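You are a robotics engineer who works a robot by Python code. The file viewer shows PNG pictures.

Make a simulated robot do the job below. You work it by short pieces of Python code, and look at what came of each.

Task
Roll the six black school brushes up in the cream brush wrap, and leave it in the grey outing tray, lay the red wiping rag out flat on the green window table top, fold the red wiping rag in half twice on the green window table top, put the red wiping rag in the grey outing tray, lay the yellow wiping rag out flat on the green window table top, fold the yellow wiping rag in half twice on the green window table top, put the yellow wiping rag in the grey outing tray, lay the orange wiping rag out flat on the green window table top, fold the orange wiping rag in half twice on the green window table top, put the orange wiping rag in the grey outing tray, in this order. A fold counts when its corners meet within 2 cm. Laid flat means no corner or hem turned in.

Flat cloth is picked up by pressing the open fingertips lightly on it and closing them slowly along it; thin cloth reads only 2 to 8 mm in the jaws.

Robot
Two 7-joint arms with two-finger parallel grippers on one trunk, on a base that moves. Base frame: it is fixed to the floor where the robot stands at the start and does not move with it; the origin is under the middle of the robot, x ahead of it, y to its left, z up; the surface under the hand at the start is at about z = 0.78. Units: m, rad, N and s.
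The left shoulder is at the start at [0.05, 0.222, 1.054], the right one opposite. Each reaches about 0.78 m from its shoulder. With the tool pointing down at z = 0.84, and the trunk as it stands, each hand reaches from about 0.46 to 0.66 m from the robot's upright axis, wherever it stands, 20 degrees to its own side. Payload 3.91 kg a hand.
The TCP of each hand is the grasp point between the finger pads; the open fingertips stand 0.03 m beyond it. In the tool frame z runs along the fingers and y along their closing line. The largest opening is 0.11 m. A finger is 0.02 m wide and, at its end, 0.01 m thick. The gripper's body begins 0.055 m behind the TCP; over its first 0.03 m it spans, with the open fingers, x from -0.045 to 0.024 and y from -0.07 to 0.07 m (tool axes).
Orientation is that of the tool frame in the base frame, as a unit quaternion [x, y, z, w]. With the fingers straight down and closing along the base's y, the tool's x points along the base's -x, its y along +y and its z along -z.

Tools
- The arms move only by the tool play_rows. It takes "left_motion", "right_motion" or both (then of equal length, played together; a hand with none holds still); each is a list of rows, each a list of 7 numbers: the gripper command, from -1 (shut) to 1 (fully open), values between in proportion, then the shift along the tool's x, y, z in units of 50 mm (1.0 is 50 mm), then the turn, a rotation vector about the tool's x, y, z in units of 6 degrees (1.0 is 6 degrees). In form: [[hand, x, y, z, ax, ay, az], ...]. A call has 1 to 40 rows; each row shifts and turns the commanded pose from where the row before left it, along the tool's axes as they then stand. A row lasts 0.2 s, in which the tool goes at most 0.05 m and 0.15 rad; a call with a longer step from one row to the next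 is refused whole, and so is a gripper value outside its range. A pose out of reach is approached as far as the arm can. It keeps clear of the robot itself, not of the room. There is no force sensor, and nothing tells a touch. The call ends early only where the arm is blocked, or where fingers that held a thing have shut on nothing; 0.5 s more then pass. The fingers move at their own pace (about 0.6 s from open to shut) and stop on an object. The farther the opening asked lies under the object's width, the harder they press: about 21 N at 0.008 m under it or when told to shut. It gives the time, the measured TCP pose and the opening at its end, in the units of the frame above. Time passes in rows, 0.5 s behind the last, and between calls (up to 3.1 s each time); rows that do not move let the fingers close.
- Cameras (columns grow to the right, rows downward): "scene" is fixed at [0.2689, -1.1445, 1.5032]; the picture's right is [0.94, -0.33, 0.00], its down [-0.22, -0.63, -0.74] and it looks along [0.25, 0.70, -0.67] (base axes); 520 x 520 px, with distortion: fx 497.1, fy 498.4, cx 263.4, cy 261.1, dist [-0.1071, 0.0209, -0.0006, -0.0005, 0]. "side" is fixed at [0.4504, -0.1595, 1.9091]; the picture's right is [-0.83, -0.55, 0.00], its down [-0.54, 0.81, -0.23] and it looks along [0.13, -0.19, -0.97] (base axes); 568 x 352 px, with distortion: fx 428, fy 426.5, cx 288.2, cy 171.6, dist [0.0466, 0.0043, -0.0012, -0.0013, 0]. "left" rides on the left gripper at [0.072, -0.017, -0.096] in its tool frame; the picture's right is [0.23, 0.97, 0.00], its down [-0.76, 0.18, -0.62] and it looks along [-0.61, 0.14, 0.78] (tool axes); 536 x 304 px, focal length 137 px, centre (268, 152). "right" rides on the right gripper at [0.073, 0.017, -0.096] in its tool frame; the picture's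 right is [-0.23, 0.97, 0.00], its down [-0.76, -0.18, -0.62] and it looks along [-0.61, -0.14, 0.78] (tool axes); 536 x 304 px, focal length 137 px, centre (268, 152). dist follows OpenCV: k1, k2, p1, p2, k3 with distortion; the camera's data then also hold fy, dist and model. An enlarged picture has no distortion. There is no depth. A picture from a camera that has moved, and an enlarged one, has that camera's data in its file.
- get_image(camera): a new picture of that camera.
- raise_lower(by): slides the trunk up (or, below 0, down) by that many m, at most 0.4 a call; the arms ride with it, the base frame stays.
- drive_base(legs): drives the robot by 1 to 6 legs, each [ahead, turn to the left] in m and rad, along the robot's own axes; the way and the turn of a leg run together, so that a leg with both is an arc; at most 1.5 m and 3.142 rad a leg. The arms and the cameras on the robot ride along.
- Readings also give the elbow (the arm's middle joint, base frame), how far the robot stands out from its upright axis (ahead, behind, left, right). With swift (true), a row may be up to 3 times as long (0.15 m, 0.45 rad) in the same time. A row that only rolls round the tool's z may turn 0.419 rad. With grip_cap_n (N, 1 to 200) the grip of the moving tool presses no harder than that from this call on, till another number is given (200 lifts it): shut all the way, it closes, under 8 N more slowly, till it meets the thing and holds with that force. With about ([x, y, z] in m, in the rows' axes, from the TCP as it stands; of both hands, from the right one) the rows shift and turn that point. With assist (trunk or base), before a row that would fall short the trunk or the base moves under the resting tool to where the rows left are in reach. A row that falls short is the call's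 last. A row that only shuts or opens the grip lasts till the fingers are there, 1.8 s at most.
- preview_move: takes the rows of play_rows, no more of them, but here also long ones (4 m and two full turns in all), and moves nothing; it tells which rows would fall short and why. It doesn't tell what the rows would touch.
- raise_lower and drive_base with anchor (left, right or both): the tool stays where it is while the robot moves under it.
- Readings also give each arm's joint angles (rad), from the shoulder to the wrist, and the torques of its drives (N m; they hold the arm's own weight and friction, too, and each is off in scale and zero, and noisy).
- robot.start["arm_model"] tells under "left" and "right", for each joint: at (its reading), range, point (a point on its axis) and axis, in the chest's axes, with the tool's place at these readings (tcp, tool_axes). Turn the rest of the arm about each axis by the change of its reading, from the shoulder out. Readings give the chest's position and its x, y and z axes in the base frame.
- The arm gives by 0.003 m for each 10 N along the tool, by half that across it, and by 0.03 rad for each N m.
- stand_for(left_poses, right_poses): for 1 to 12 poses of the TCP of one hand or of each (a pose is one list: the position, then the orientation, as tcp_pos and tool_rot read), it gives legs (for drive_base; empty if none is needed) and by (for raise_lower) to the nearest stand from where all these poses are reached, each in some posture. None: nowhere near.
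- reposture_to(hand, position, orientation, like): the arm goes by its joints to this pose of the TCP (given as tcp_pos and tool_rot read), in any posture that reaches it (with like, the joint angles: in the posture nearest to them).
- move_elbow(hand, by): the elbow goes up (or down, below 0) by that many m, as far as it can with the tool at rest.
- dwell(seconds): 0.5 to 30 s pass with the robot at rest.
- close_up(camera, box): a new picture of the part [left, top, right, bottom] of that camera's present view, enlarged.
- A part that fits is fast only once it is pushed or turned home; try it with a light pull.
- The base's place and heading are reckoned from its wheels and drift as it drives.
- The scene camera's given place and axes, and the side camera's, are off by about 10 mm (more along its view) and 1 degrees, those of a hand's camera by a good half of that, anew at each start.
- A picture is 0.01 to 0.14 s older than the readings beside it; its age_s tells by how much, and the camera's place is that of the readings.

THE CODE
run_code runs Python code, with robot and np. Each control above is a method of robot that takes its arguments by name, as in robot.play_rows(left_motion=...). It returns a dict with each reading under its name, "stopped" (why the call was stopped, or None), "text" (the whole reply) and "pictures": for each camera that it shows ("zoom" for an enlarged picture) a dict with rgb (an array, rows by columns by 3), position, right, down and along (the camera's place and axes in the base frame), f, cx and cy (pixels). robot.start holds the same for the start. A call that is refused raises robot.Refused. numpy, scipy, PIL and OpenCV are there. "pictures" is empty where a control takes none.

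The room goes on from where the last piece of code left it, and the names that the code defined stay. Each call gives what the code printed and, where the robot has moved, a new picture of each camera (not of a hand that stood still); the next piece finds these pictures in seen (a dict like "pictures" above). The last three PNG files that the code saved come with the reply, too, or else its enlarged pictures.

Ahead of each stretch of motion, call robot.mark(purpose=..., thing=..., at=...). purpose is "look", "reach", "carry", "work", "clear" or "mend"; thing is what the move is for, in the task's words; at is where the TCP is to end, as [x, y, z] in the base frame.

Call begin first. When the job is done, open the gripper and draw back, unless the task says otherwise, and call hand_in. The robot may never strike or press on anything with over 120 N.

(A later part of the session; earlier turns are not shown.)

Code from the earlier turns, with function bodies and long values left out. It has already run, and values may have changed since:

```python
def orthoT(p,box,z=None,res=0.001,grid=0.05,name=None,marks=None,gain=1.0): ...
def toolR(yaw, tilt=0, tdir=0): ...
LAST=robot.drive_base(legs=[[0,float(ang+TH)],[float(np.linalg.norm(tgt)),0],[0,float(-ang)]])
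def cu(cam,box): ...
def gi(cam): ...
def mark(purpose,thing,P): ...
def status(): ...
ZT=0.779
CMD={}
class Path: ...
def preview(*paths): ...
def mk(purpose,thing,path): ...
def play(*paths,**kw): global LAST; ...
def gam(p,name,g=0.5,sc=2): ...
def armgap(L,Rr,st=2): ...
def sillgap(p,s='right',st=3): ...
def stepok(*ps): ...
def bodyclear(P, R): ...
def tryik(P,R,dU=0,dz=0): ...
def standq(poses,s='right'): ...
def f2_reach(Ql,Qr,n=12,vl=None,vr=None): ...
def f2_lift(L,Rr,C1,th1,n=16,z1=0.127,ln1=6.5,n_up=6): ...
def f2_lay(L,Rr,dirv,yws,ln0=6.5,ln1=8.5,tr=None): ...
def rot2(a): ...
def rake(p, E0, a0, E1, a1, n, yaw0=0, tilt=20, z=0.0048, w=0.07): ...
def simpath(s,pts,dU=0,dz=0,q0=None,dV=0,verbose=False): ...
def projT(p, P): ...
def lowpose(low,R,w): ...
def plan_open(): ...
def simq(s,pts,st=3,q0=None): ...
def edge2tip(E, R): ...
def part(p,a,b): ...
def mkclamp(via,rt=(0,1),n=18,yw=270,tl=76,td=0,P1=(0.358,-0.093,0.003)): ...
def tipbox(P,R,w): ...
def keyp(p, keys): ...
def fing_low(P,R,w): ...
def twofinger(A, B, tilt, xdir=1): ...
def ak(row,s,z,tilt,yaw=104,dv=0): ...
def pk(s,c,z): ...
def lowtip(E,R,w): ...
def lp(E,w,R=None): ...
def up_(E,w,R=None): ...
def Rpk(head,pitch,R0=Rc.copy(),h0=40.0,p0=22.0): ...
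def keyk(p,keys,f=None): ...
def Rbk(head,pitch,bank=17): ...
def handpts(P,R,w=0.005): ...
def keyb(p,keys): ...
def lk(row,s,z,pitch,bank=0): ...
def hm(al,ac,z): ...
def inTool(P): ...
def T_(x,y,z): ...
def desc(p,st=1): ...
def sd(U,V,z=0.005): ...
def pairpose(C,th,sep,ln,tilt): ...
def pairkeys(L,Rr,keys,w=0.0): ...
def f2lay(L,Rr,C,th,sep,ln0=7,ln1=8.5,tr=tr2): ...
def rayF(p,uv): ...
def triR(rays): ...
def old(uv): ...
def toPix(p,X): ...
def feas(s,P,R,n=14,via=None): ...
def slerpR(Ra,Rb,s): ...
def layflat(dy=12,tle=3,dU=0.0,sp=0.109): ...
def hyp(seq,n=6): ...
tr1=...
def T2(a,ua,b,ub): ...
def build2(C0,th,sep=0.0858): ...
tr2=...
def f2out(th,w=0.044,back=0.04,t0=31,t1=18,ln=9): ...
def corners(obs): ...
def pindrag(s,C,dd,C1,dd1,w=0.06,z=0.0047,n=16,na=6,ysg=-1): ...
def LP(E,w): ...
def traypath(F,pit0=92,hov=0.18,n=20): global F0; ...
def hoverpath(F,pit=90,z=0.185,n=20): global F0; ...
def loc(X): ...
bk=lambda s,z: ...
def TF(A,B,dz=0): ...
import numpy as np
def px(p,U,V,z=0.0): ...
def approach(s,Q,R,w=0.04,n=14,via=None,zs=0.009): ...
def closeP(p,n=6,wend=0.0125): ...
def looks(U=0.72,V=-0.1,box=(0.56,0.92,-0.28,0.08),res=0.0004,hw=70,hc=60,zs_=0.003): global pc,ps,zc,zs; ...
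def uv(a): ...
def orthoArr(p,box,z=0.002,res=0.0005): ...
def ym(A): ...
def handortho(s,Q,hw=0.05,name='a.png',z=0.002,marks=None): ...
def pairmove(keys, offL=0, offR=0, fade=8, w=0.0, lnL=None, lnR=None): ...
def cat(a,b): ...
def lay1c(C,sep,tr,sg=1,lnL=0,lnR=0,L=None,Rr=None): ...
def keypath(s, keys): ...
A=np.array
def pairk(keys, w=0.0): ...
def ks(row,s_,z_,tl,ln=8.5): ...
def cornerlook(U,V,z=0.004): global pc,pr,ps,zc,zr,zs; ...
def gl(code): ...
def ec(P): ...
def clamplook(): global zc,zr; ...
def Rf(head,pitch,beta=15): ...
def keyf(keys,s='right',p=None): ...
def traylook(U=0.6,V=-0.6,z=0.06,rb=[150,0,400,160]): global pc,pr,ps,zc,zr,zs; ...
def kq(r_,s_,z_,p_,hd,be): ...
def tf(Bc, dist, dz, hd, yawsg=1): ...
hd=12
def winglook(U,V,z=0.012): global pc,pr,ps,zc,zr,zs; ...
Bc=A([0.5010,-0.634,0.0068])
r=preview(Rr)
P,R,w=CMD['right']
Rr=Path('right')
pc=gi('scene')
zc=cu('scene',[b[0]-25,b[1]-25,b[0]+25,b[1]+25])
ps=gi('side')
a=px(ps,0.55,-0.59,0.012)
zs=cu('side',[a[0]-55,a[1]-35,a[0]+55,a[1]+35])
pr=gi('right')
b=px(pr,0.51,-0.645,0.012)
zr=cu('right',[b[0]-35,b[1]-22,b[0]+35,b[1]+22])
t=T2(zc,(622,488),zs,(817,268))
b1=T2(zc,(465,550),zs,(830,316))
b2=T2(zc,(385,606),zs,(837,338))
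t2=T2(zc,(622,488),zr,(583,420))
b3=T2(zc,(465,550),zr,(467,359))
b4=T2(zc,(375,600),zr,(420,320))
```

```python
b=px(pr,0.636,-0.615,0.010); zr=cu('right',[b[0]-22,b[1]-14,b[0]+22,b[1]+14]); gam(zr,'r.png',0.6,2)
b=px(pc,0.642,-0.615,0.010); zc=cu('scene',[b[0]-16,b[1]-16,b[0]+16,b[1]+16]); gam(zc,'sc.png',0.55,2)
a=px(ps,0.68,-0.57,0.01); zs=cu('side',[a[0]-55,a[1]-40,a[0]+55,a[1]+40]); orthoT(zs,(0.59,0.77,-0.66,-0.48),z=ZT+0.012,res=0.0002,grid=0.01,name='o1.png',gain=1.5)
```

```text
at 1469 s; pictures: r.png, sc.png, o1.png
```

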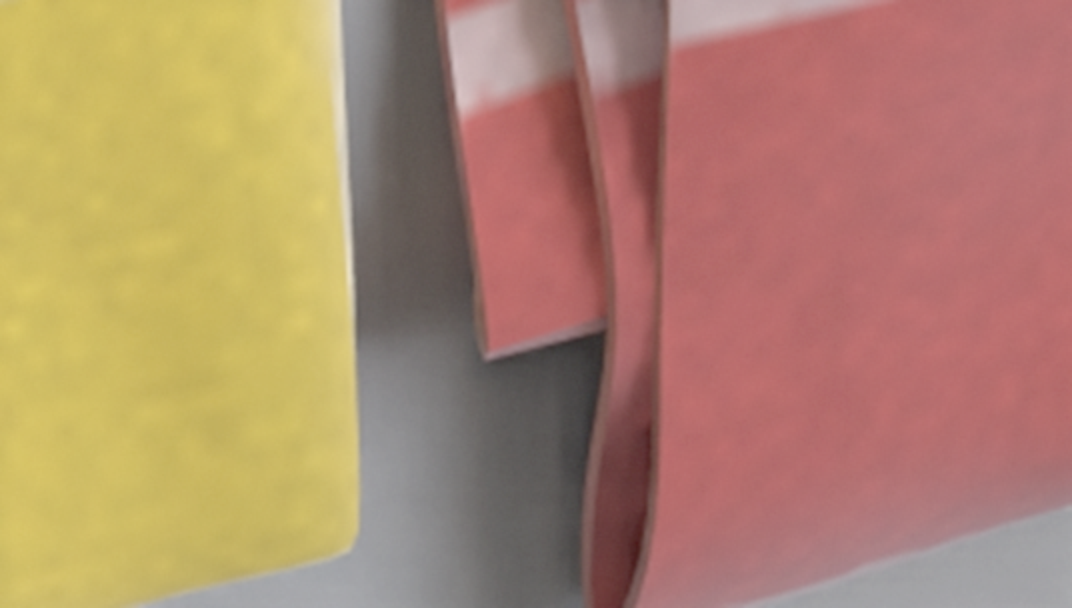

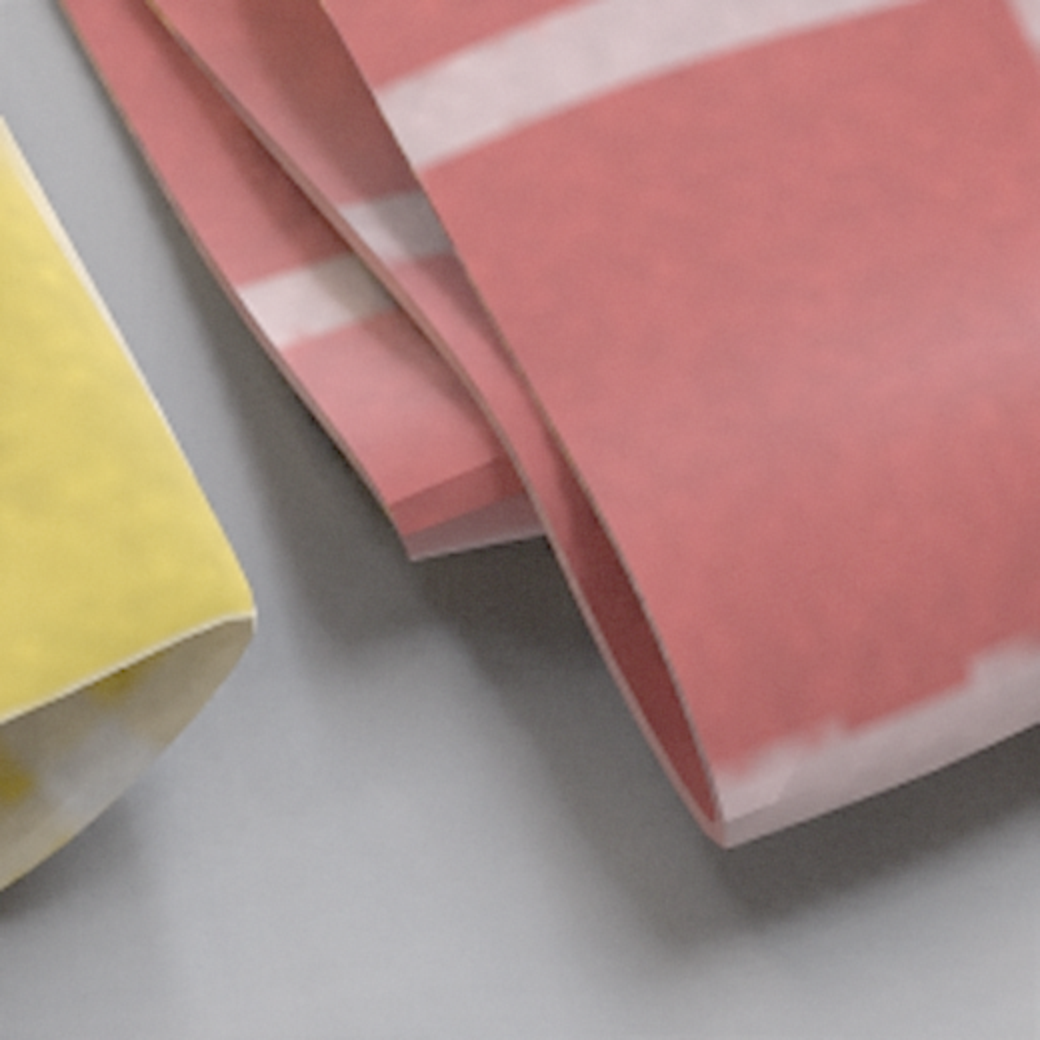

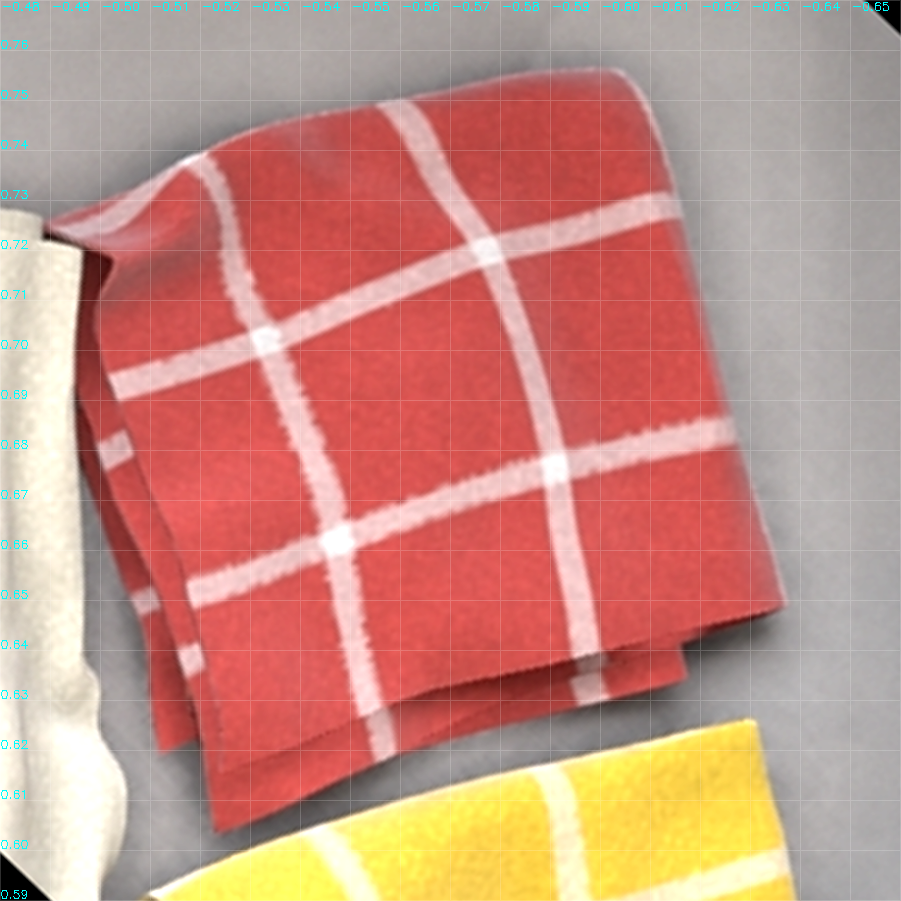

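```python
status()
```

```text
left tcp [0.5179 0.02   0.9301] tip [0.5199 0.0164 0.9004] z [ 0.07 -0.12 -0.99] yaw 124.7 w 0.0406 q [ 2.14  1.11 -1.98  2.18  1.84 -1.38  0.04] tq [7.66, -3.07, 5.04, -1.64, -0.12, 0.22, -0.12] elb z 1.127
right tcp [ 0.5413 -0.6272  0.8775] tip [ 0.5442 -0.6267  0.8476] z [ 0.1   0.02 -1.  ] yaw 102.2 w 0.0139 q [ 1.75  1.5  -1.72  1.89 -1.57  1.5  -1.39] tq [7.18, -1.11, 6.63, 0.58, -0.18, -0.26, 0.08] elb z 1.058
t 1468.9 stopped None chest [ 0.1571 -0.2047  1.053 ]
at 1469 s; pictures: none, as the robot has not moved
```

```python
print(tr1,tr2)
S=gi('scene');D=gi('side')
gam(S,'a.png',0.8,2);gam(D,'b.png',0.8,2)
```

```text
[(0.003, 0.131, 0), (0.011, 0.123, 0), (0.024, 0.115, 1), (0.039, 0.107, 3), (0.055, 0.098, 5), (0.07, 0.088, 8), (0.084, 0.077, 11), (0.097, 0.066, 14), (0.109, 0.055, 17), (0.12, 0.043, 20), (0.131, 0.031, 22), (0.141, 0.02, 24), (0.148, 0.013, 25), (0.152, 0.011, 25)] [(0.003, 0.125, 29), (0.01, 0.119, 30), (0.021, 0.112, 31), (0.037, 0.104, 31), (0.056, 0.094, 31), (0.076, 0.08, 31), (0.094, 0.063, 31), (0.109, 0.046, 31), (0.121, 0.031, 31), (0.129, 0.021, 31), (0.134, 0.015, 31), (0.137, 0.013, 31)]
at 1469 s; pictures: a.png, b.png
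```

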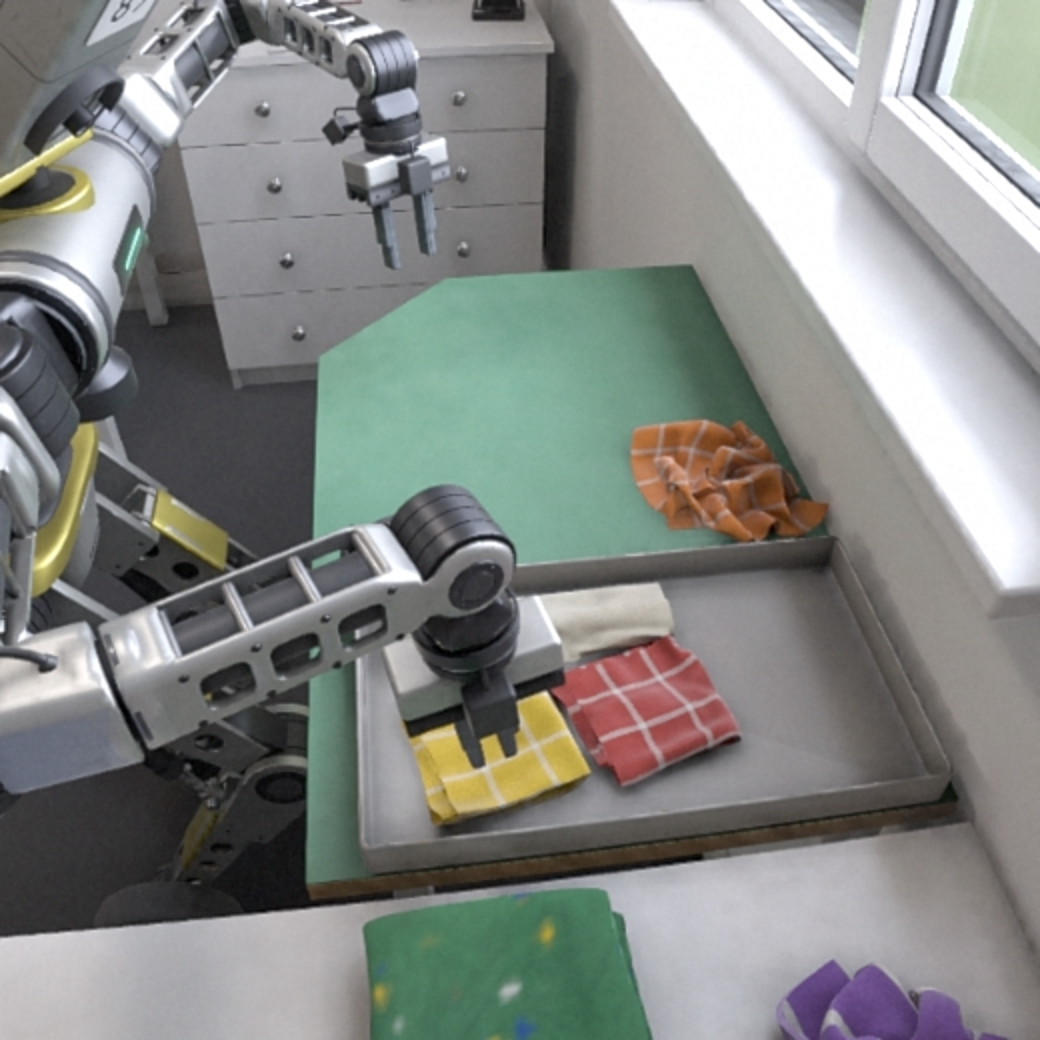

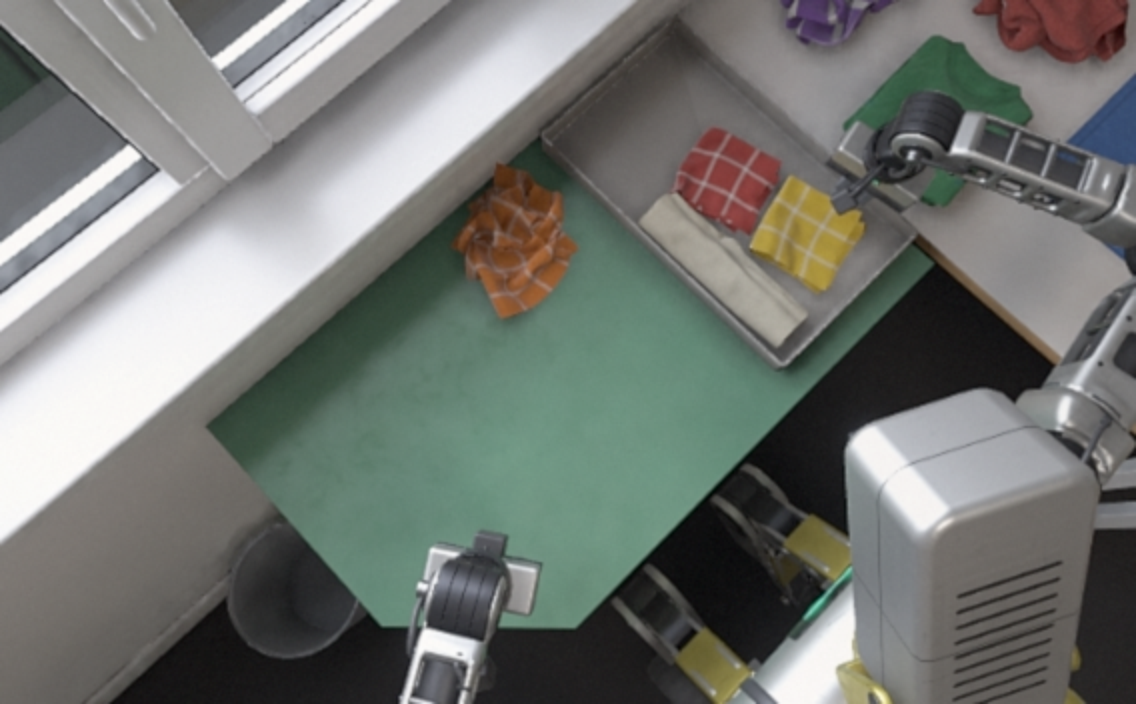

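```python
pc=gi('scene'); b=px(pc,0.64,-0.575,0.008); zc=cu('scene',[b[0]-45,b[1]-45,b[0]+45,b[1]+45]); gam(zc,'sc.png',0.7,2)
ps=gi('side'); a=px(ps,0.66,-0.57,0.008); zs=cu('side',[a[0]-45,a[1]-30,a[0]+45,a[1]+30]); orthoT(zs,(0.56,0.80,-0.68,-0.44),z=ZT+0.008,res=0.0003,grid=0.02,name='o1.png',gain=1.3)
pr=gi('right'); b=px(pr,0.64,-0.58,0.008); print(b); zr=cu('right',[b[0]-90,b[1]-55,b[0]+90,b[1]+55]); gam(zr,'r.png',0.7,2)
```

```text
[339.7128  70.353 ]
at 1469 s; pictures: sc.png, o1.png, r.png
```

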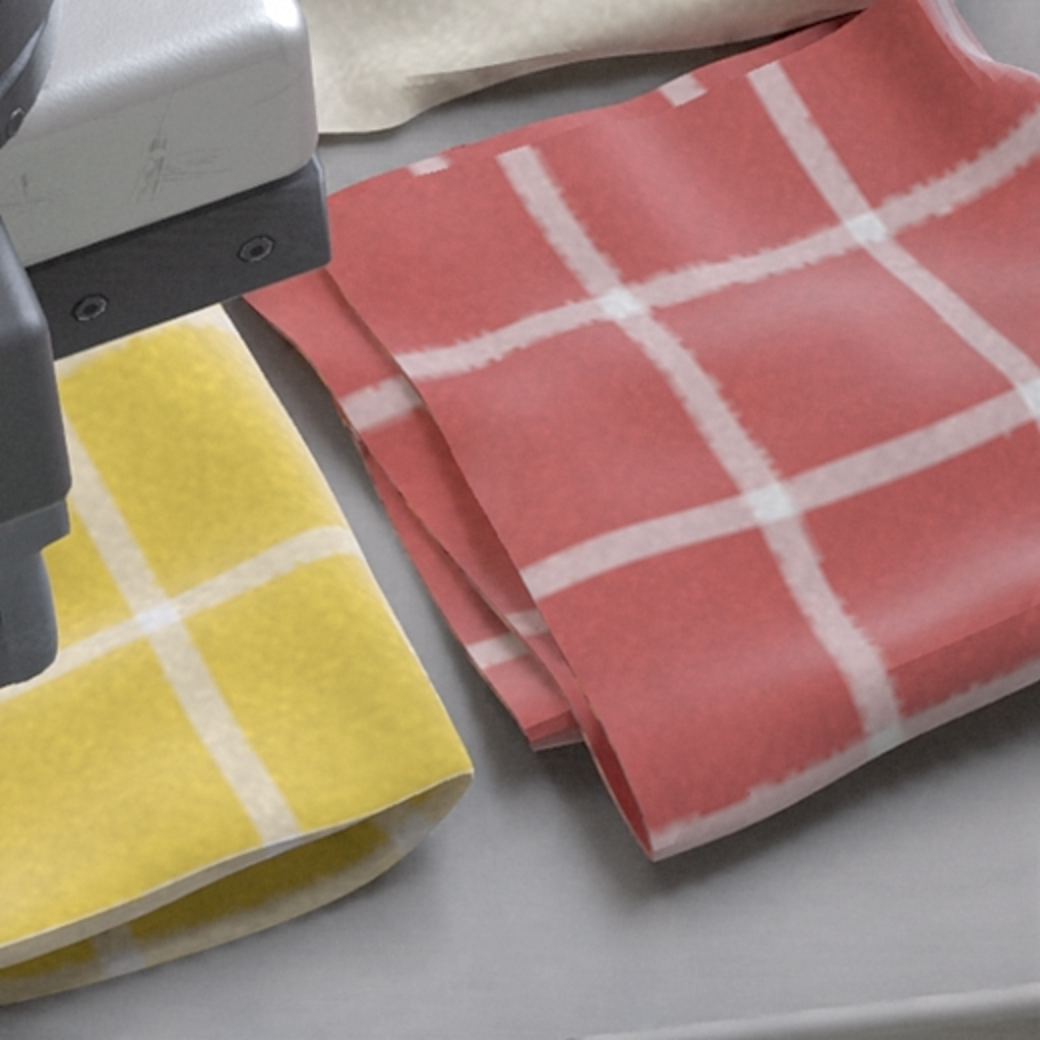

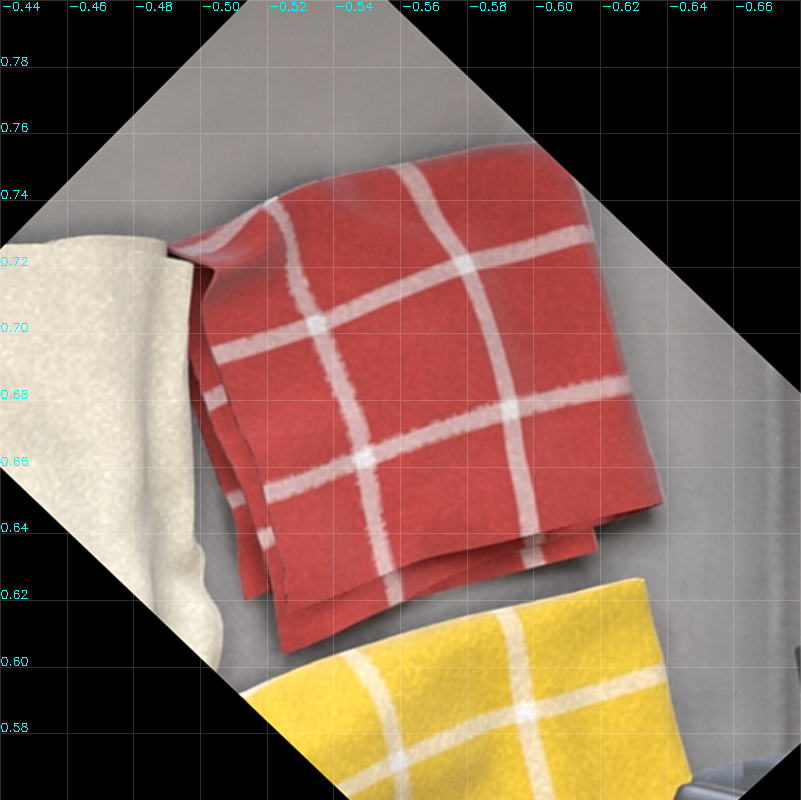

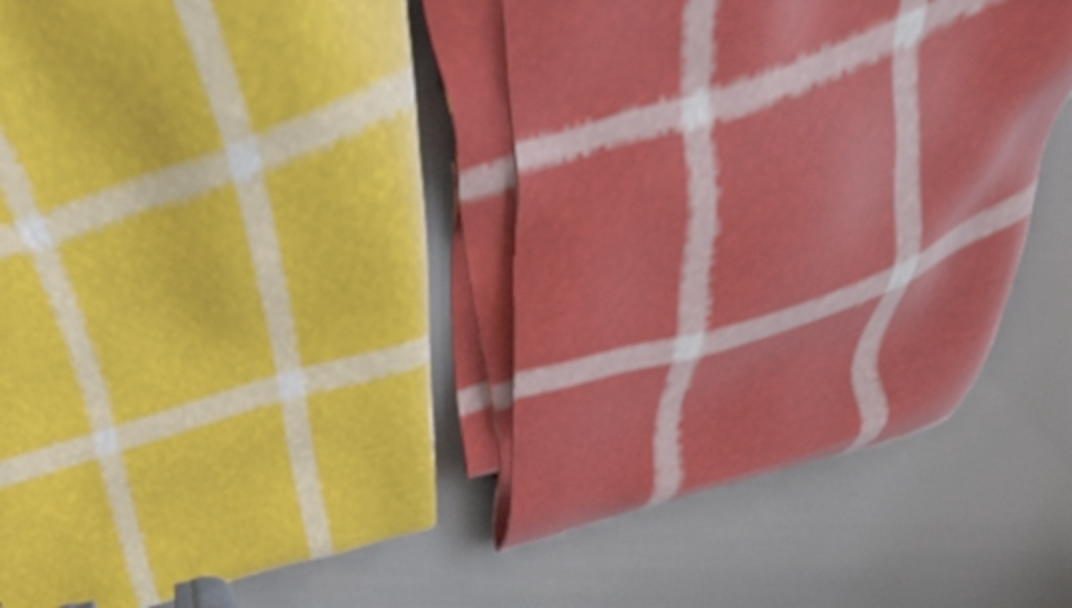

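```python
pc=gi('scene'); b=px(pc,0.825,-0.28,0.015); zc=cu('scene',[b[0]-55,b[1]-55,b[0]+55,b[1]+55]); gam(zc,'sc.png',0.7,2)
ps=gi('side'); a=px(ps,0.825,-0.28,0.015); zs=cu('side',[a[0]-70,a[1]-44,a[0]+70,a[1]+44]); orthoT(zs,(0.70,0.94,-0.41,-0.16),z=ZT+0.008,res=0.00025,grid=0.02,name='o1.png',gain=1.7)
pl=gi('left'); b=px(pl,0.8,-0.27,0.015); print(b); zl=cu('left',[b[0]-45,b[1]-28,b[0]+45,b[1]+28]); gam(zl,'l.png',0.7,2)
```

```text
[263.0253 200.3087]
at 1469 s; pictures: sc.png, o1.png, l.png
```

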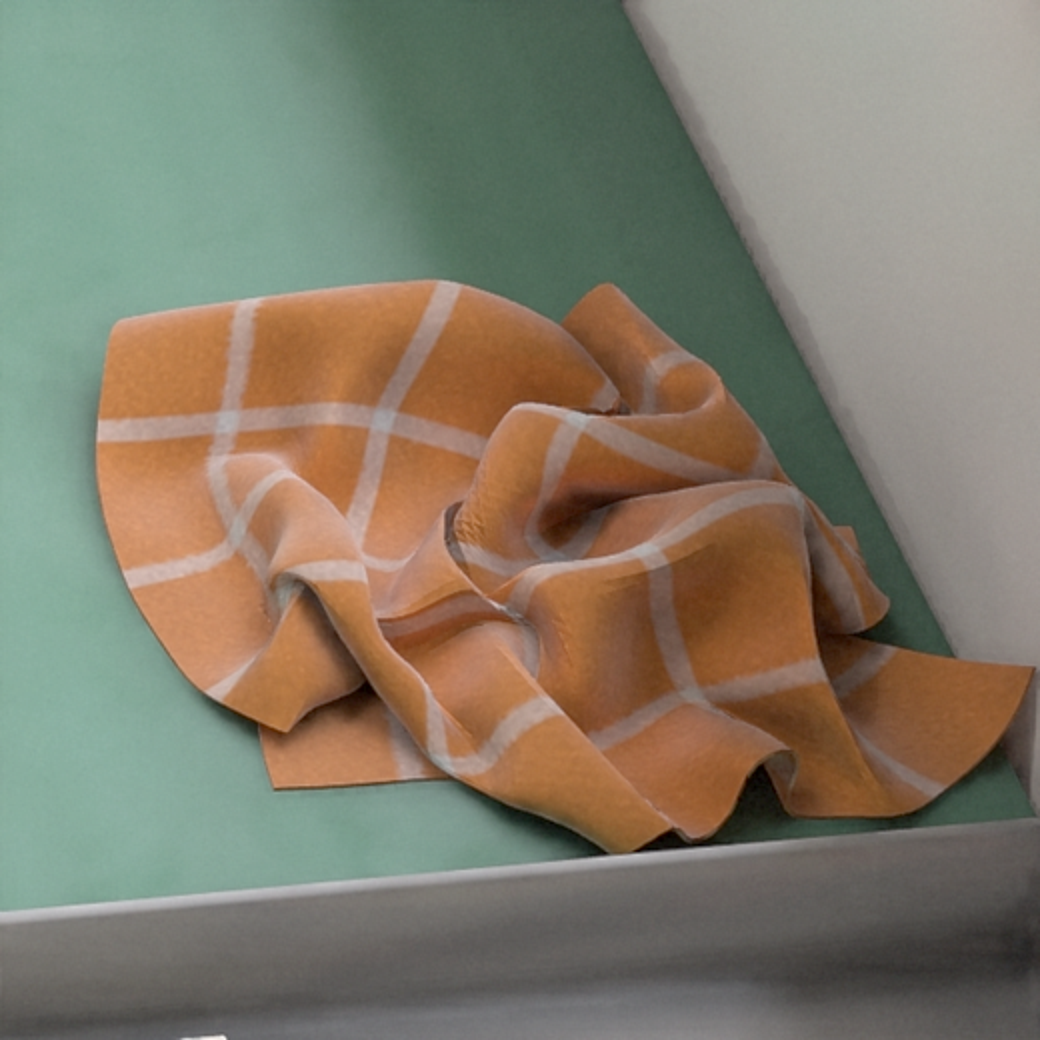

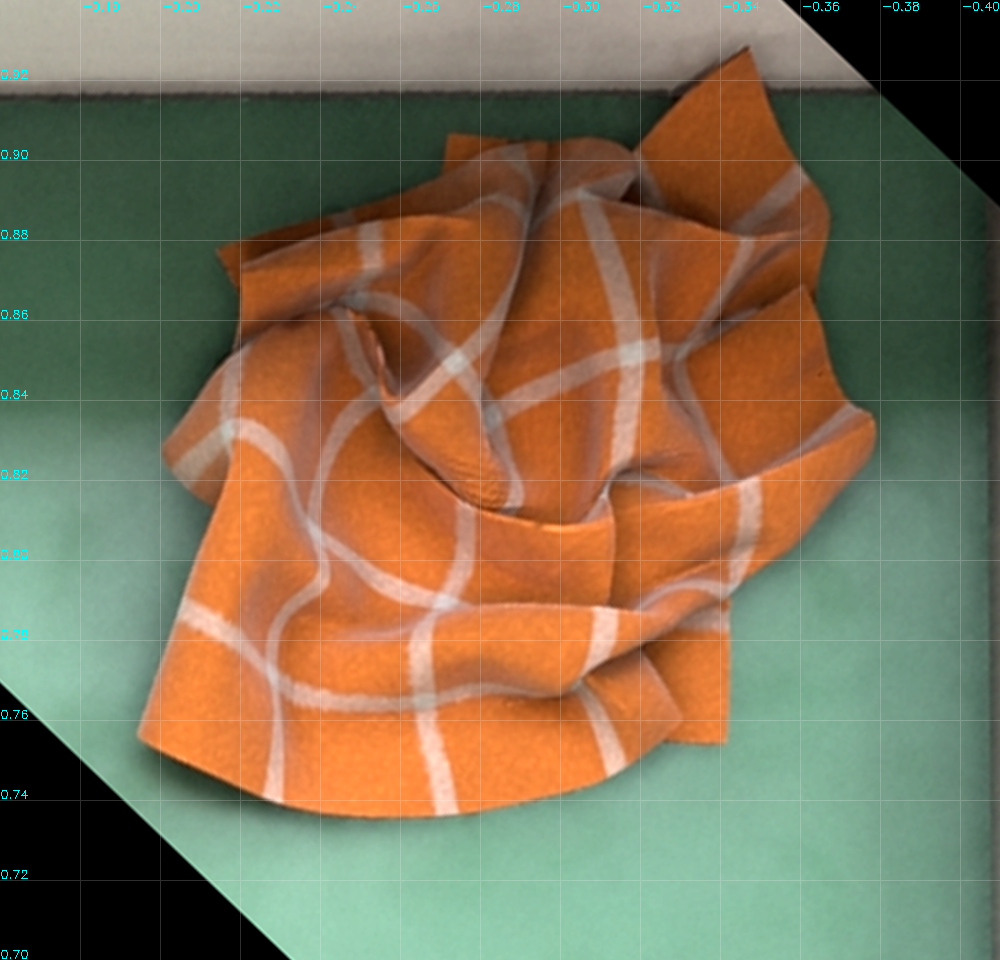

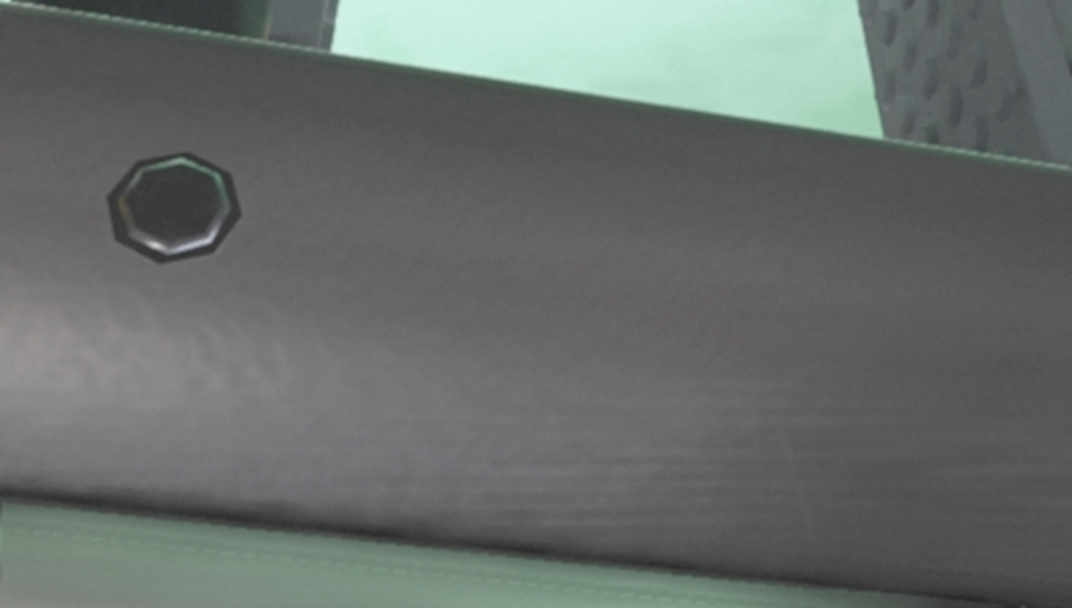

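```python
pc=gi('scene'); b=px(pc,0.775,-0.325,0.01); zc=cu('scene',[b[0]-22,b[1]-22,b[0]+22,b[1]+22]); gam(zc,'sc.png',0.7,2)
ps=gi('side'); a=px(ps,0.775,-0.32,0.01); zs=cu('side',[a[0]-28,a[1]-18,a[0]+28,a[1]+18]); gam(zs,'o1.png',0.7,2)
print(zs['rgb'].shape, zc['rgb'].shape)
```

```text
(351, 568, 3) (520, 520, 3)
at 1469 s; pictures: sc.png, o1.png
```

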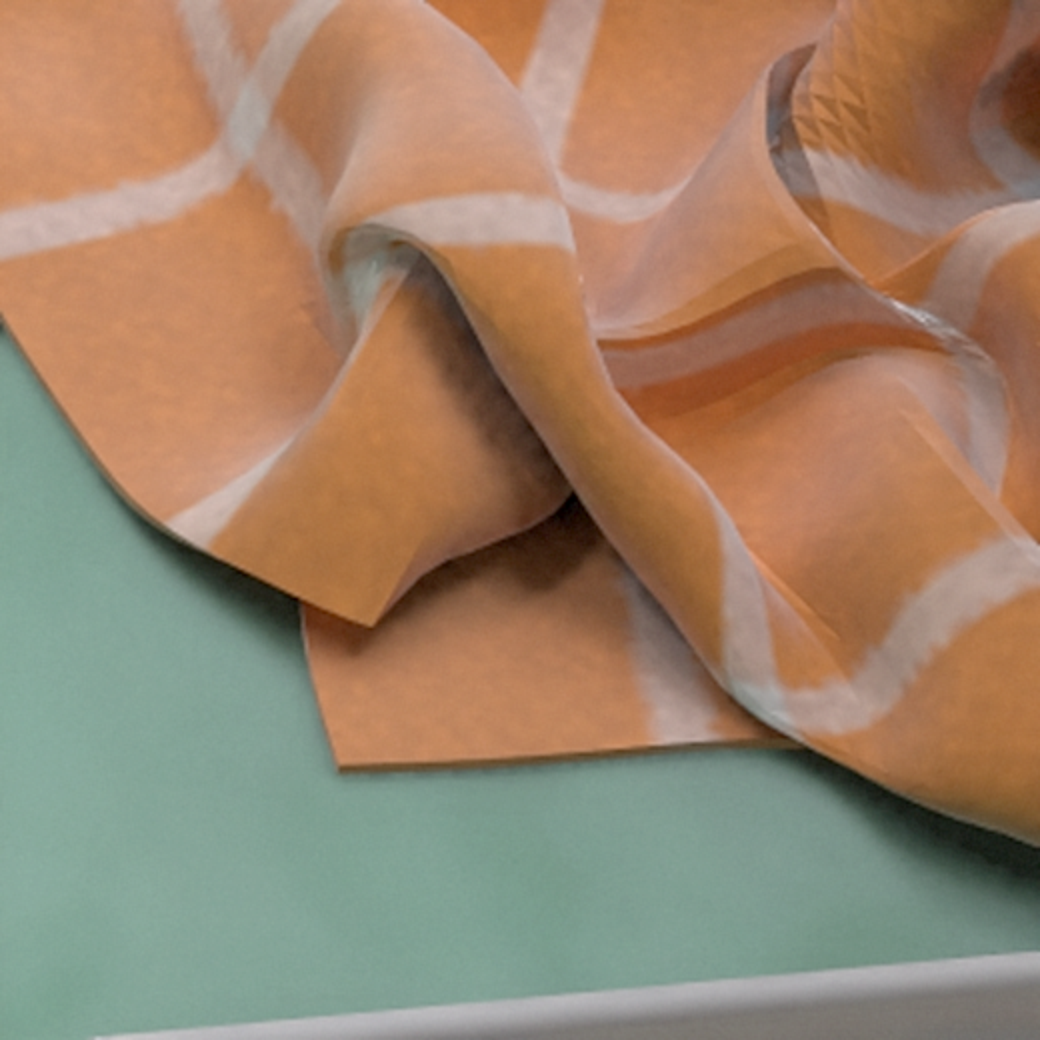

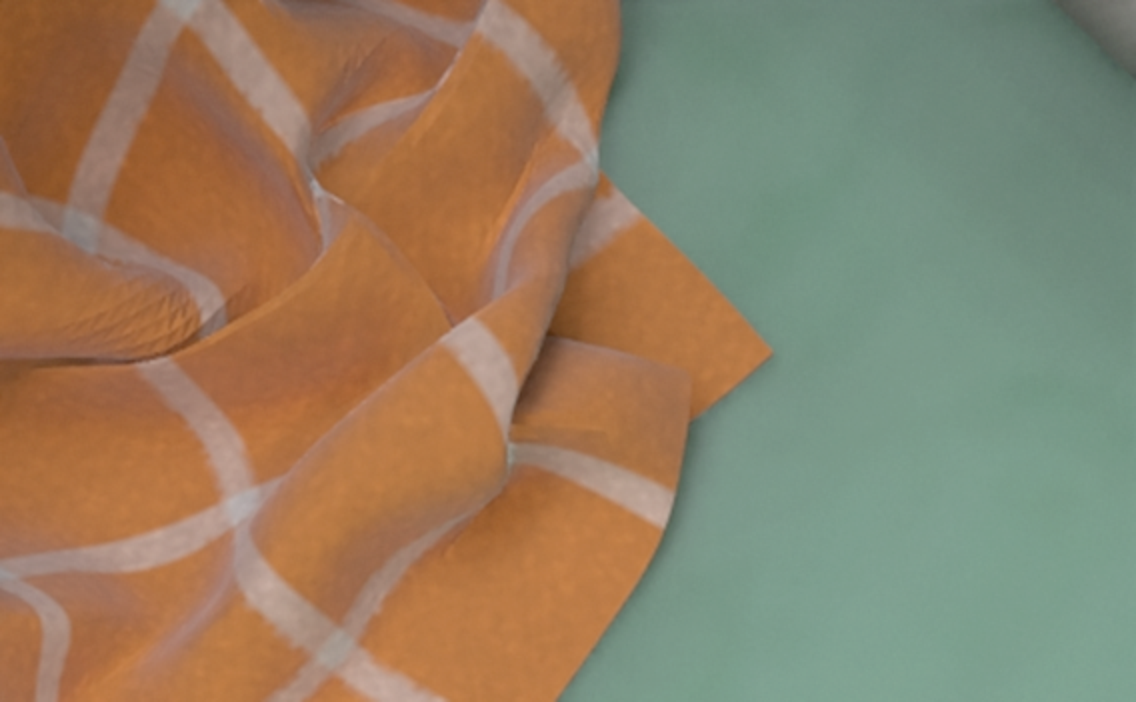

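```python
print('corner',T2(zc,(339,770),zs,(773,353)))
print('pleat tip',T2(zc,(372,626),zs,(691,374)))
print('stripe4 hem',T2(zc,(188,540),zs,(670,511)))
print('ridge stripe',T2(zc,(560,220),zs,(460,330)))
print('stripe r hem',T2(zc,(682,743),zs,(628,203)))
pc=gi('scene'); b=px(pc,0.78,-0.225,0.01); zc=cu('scene',[b[0]-25,b[1]-25,b[0]+25,b[1]+25]); gam(zc,'sc.png',0.7,2)
ps=gi('side'); a=px(ps,0.78,-0.225,0.01); zs=cu('side',[a[0]-32,a[1]-20,a[0]+32,a[1]+20]); gam(zs,'o1.png',0.7,2)
pr=gi('right'); b=px(pr,0.78,-0.26,0.01); print(b)
gam(pr,'r.png',0.7,2)
```

```text
corner (array([ 0.7563, -0.3433,  0.0001]), 0.1)
pleat tip (array([ 0.7612, -0.3314,  0.0054]), 0.5)
stripe4 hem (array([ 0.7489, -0.3157,  0.0026]), 0.2)
ridge stripe (array([ 0.7816, -0.3068,  0.0288]), 0.1)
stripe r hem (array([ 0.7869, -0.3439,  0.0004]), 0.1)
[ 15873.8542 -25008.1973]
at 1469 s; pictures: sc.png, o1.png, r.png
```

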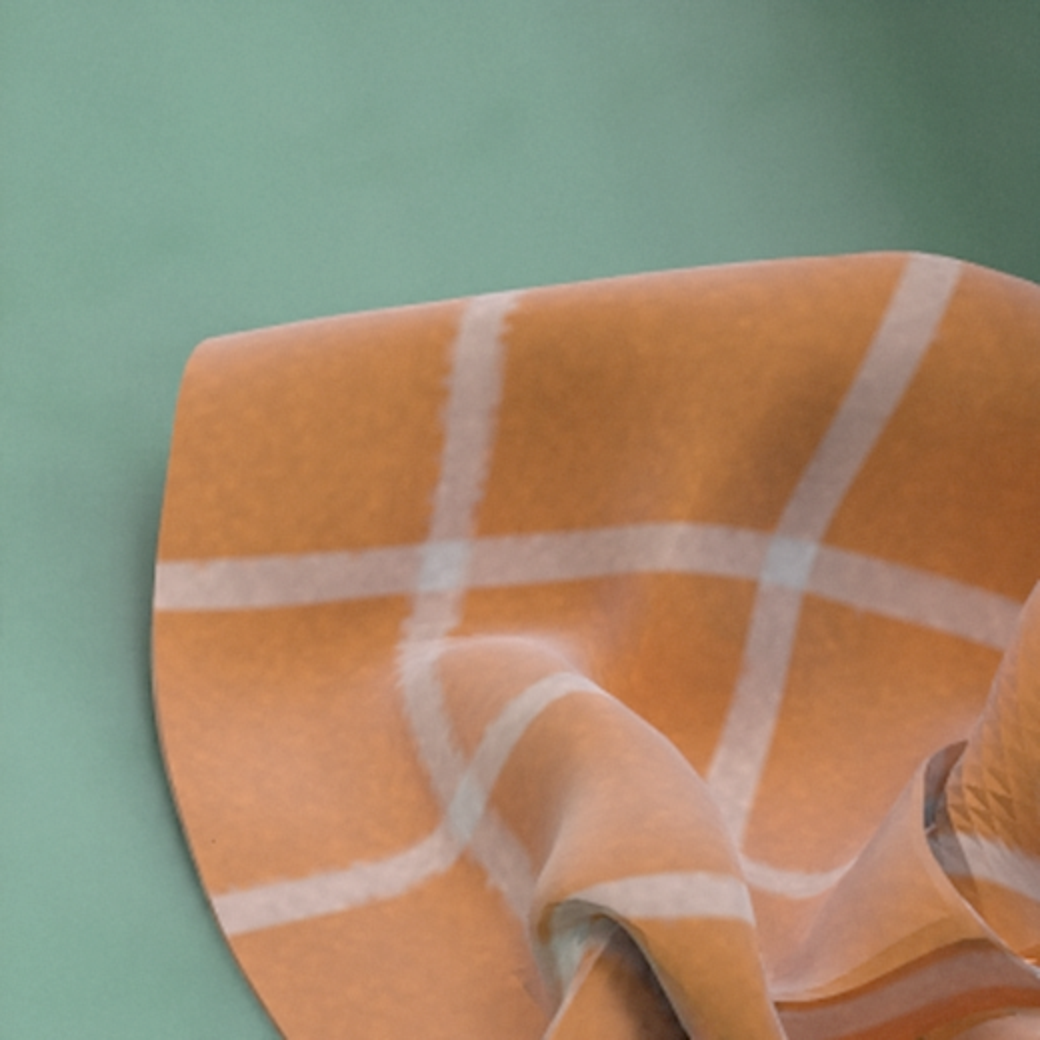

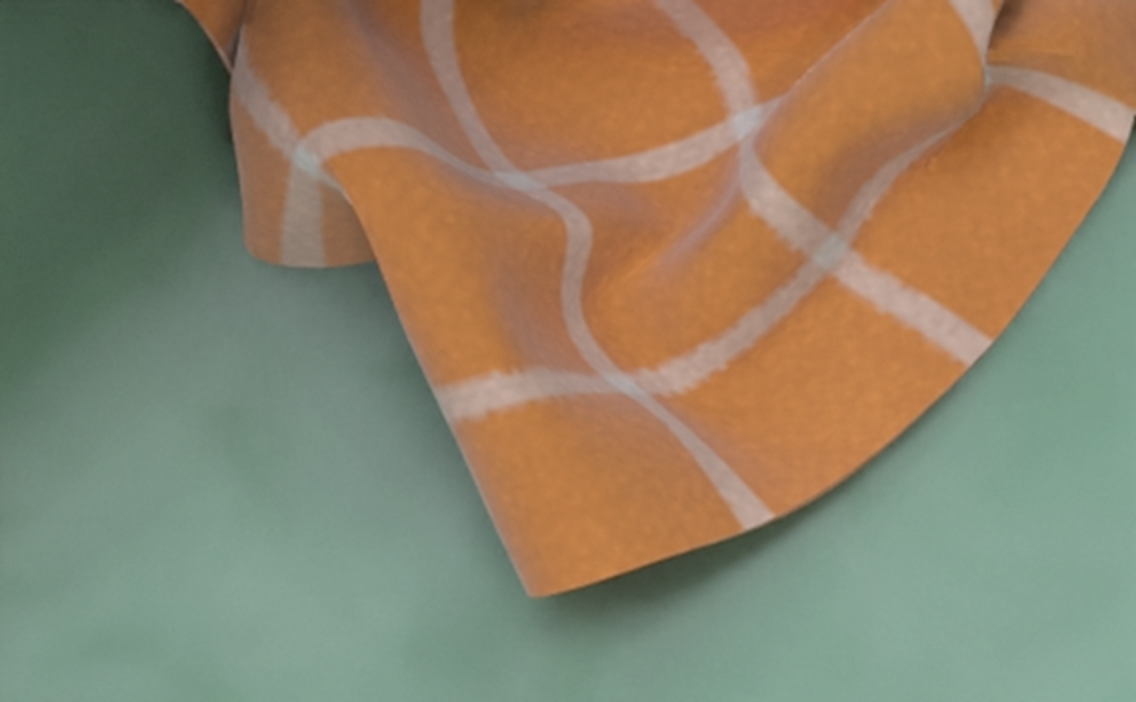

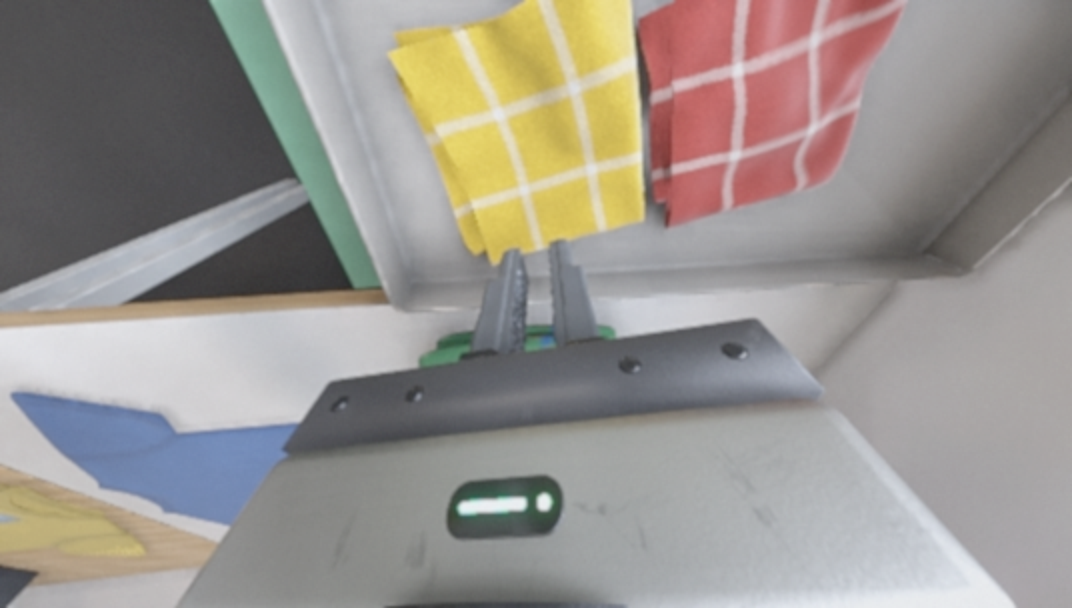

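```python
Q=A([0.7555,-0.276,0.0]); R=toolR(176)
p=keypath('right',[(4,A([0.58,-0.56,0.10]),toolR(122),0.025),(10,A([0.70,-0.37,0.09]),toolR(162),0.038),(15,Q+[0,0,0.025],R,0.038)])
stepok(p); sillgap(p); r=preview(p); armgap(Path('left'),p,3)
if 'short' not in r['text']:
    mark('reach','orange wiping rag',Q+[0,0,ZT+0.03]); play(p)
    zz=handortho('right',Q,0.06,'a.png',0.002,marks=[Q])
    pr=gi('right'); b=px(pr,0.76,-0.24,0.01); zr=cu('right',[b[0]-80,b[1]-50,b[0]+80,b[1]+50]); gam(zr,'r.png',0.7,2)
```

```text
max step 0.116 0.043
sill/wall [(0, 256, 312), (3, 219, 279), (6, 173, 235), (9, 119, 180), (12, 79, 137), (15, 49, 110)] [ 1.55  0.04 -1.68  0.63 -1.49  1.49 -2.48]
15 rows: every row is in reach
(0, 507, (0.21)) (3, 459, (0.21)) (6, 392, (0.21)) (9, 316, (0.21)) (12, 276, (0.21)) (15, 256, (0.21))
[ 2.15  1.11 -1.98  2.18  1.84 -1.38  0.05] [ 1.55  0.04 -1.68  0.63 -1.49  1.49 -2.48]
right tip [ 0.7557 -0.275   0.0245] err mm [ 0.2  1.  -0.5] rot err [-0.1  0.2 -0.2] w 0.0357 q [ 1.56  0.03 -1.73  0.61 -1.44  1.48 -2.49] tq [16.82, 0.47, 3.35, -0.23]
at 1472 s; pictures: scene, right, side, a.png, r.png
```

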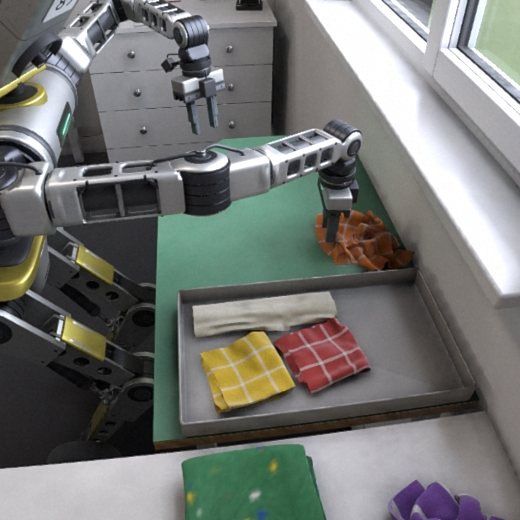

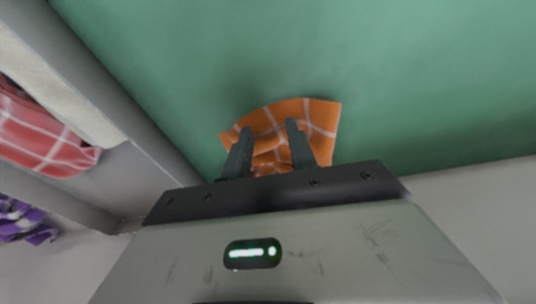

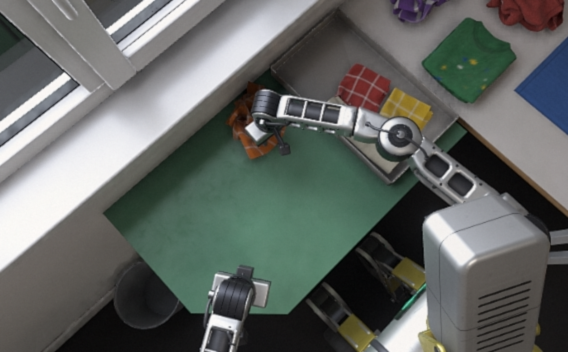

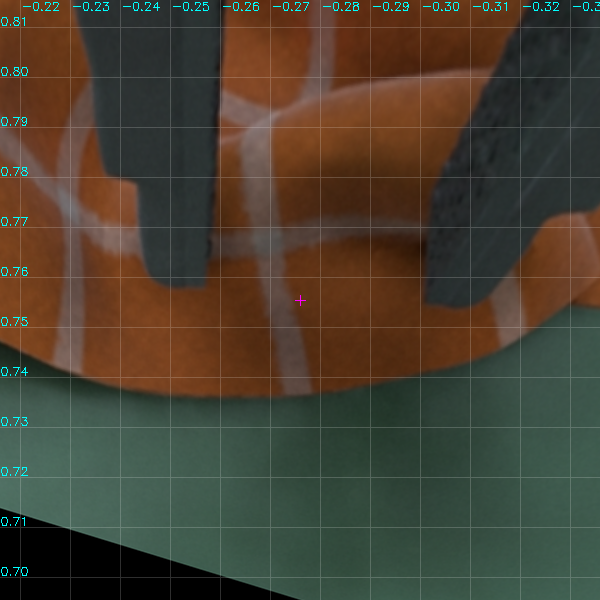

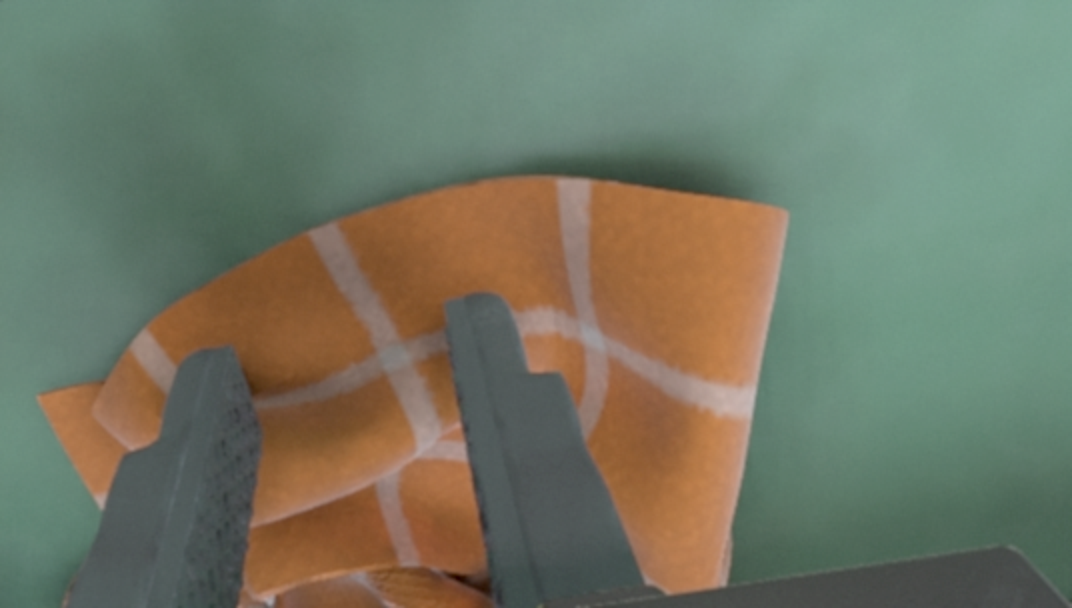

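```python
Q=A([0.7515,-0.276,0.0]); R=toolR(176)
p=Path('right'); p.add(Q+[0.001,0,0.012],R,0.038).add(Q+[0,0,0.0045],R,0.038).add(Q,R,0.038).add(Q,R,0.038); closeP(p)
mark('reach','orange wiping rag',Q+[0,0,ZT+0.03]); play(p)
print(LAST['right_grip_width'])
if LAST['right_grip_width']>0.0012:
    p=keypath('right',[(3,A([0.735,-0.274,0.016]),R,0.0),(12,A([0.60,-0.25,0.035]),toolR(178),0.0)])
    mk('carry','orange wiping rag',p); play(p)
looks(0.69,-0.26,(0.54,0.90,-0.44,-0.08))
```

```text
right tip [ 0.7523 -0.2753  0.0029] err mm [0.8 0.7 2.9] rot err [-0.2  0.1  0.1] w 0.0047 q [ 1.53  0.04 -1.74  0.63 -1.46  1.44 -2.48] tq [13.32, -0.11, 2.81, 0.08]
0.0047
right tip [ 0.6003 -0.2499  0.0351] err mm [0.3 0.1 0.1] rot err [-0.3 -0.1  0. ] w 0.0031 q [ 1.67  0.36 -1.77  1.63 -1.49  1.41 -1.86] tq [13.67, 0.41, 6.64, -0.19]
at 1483 s; pictures: scene, right, side, o1.png, sc.png
```

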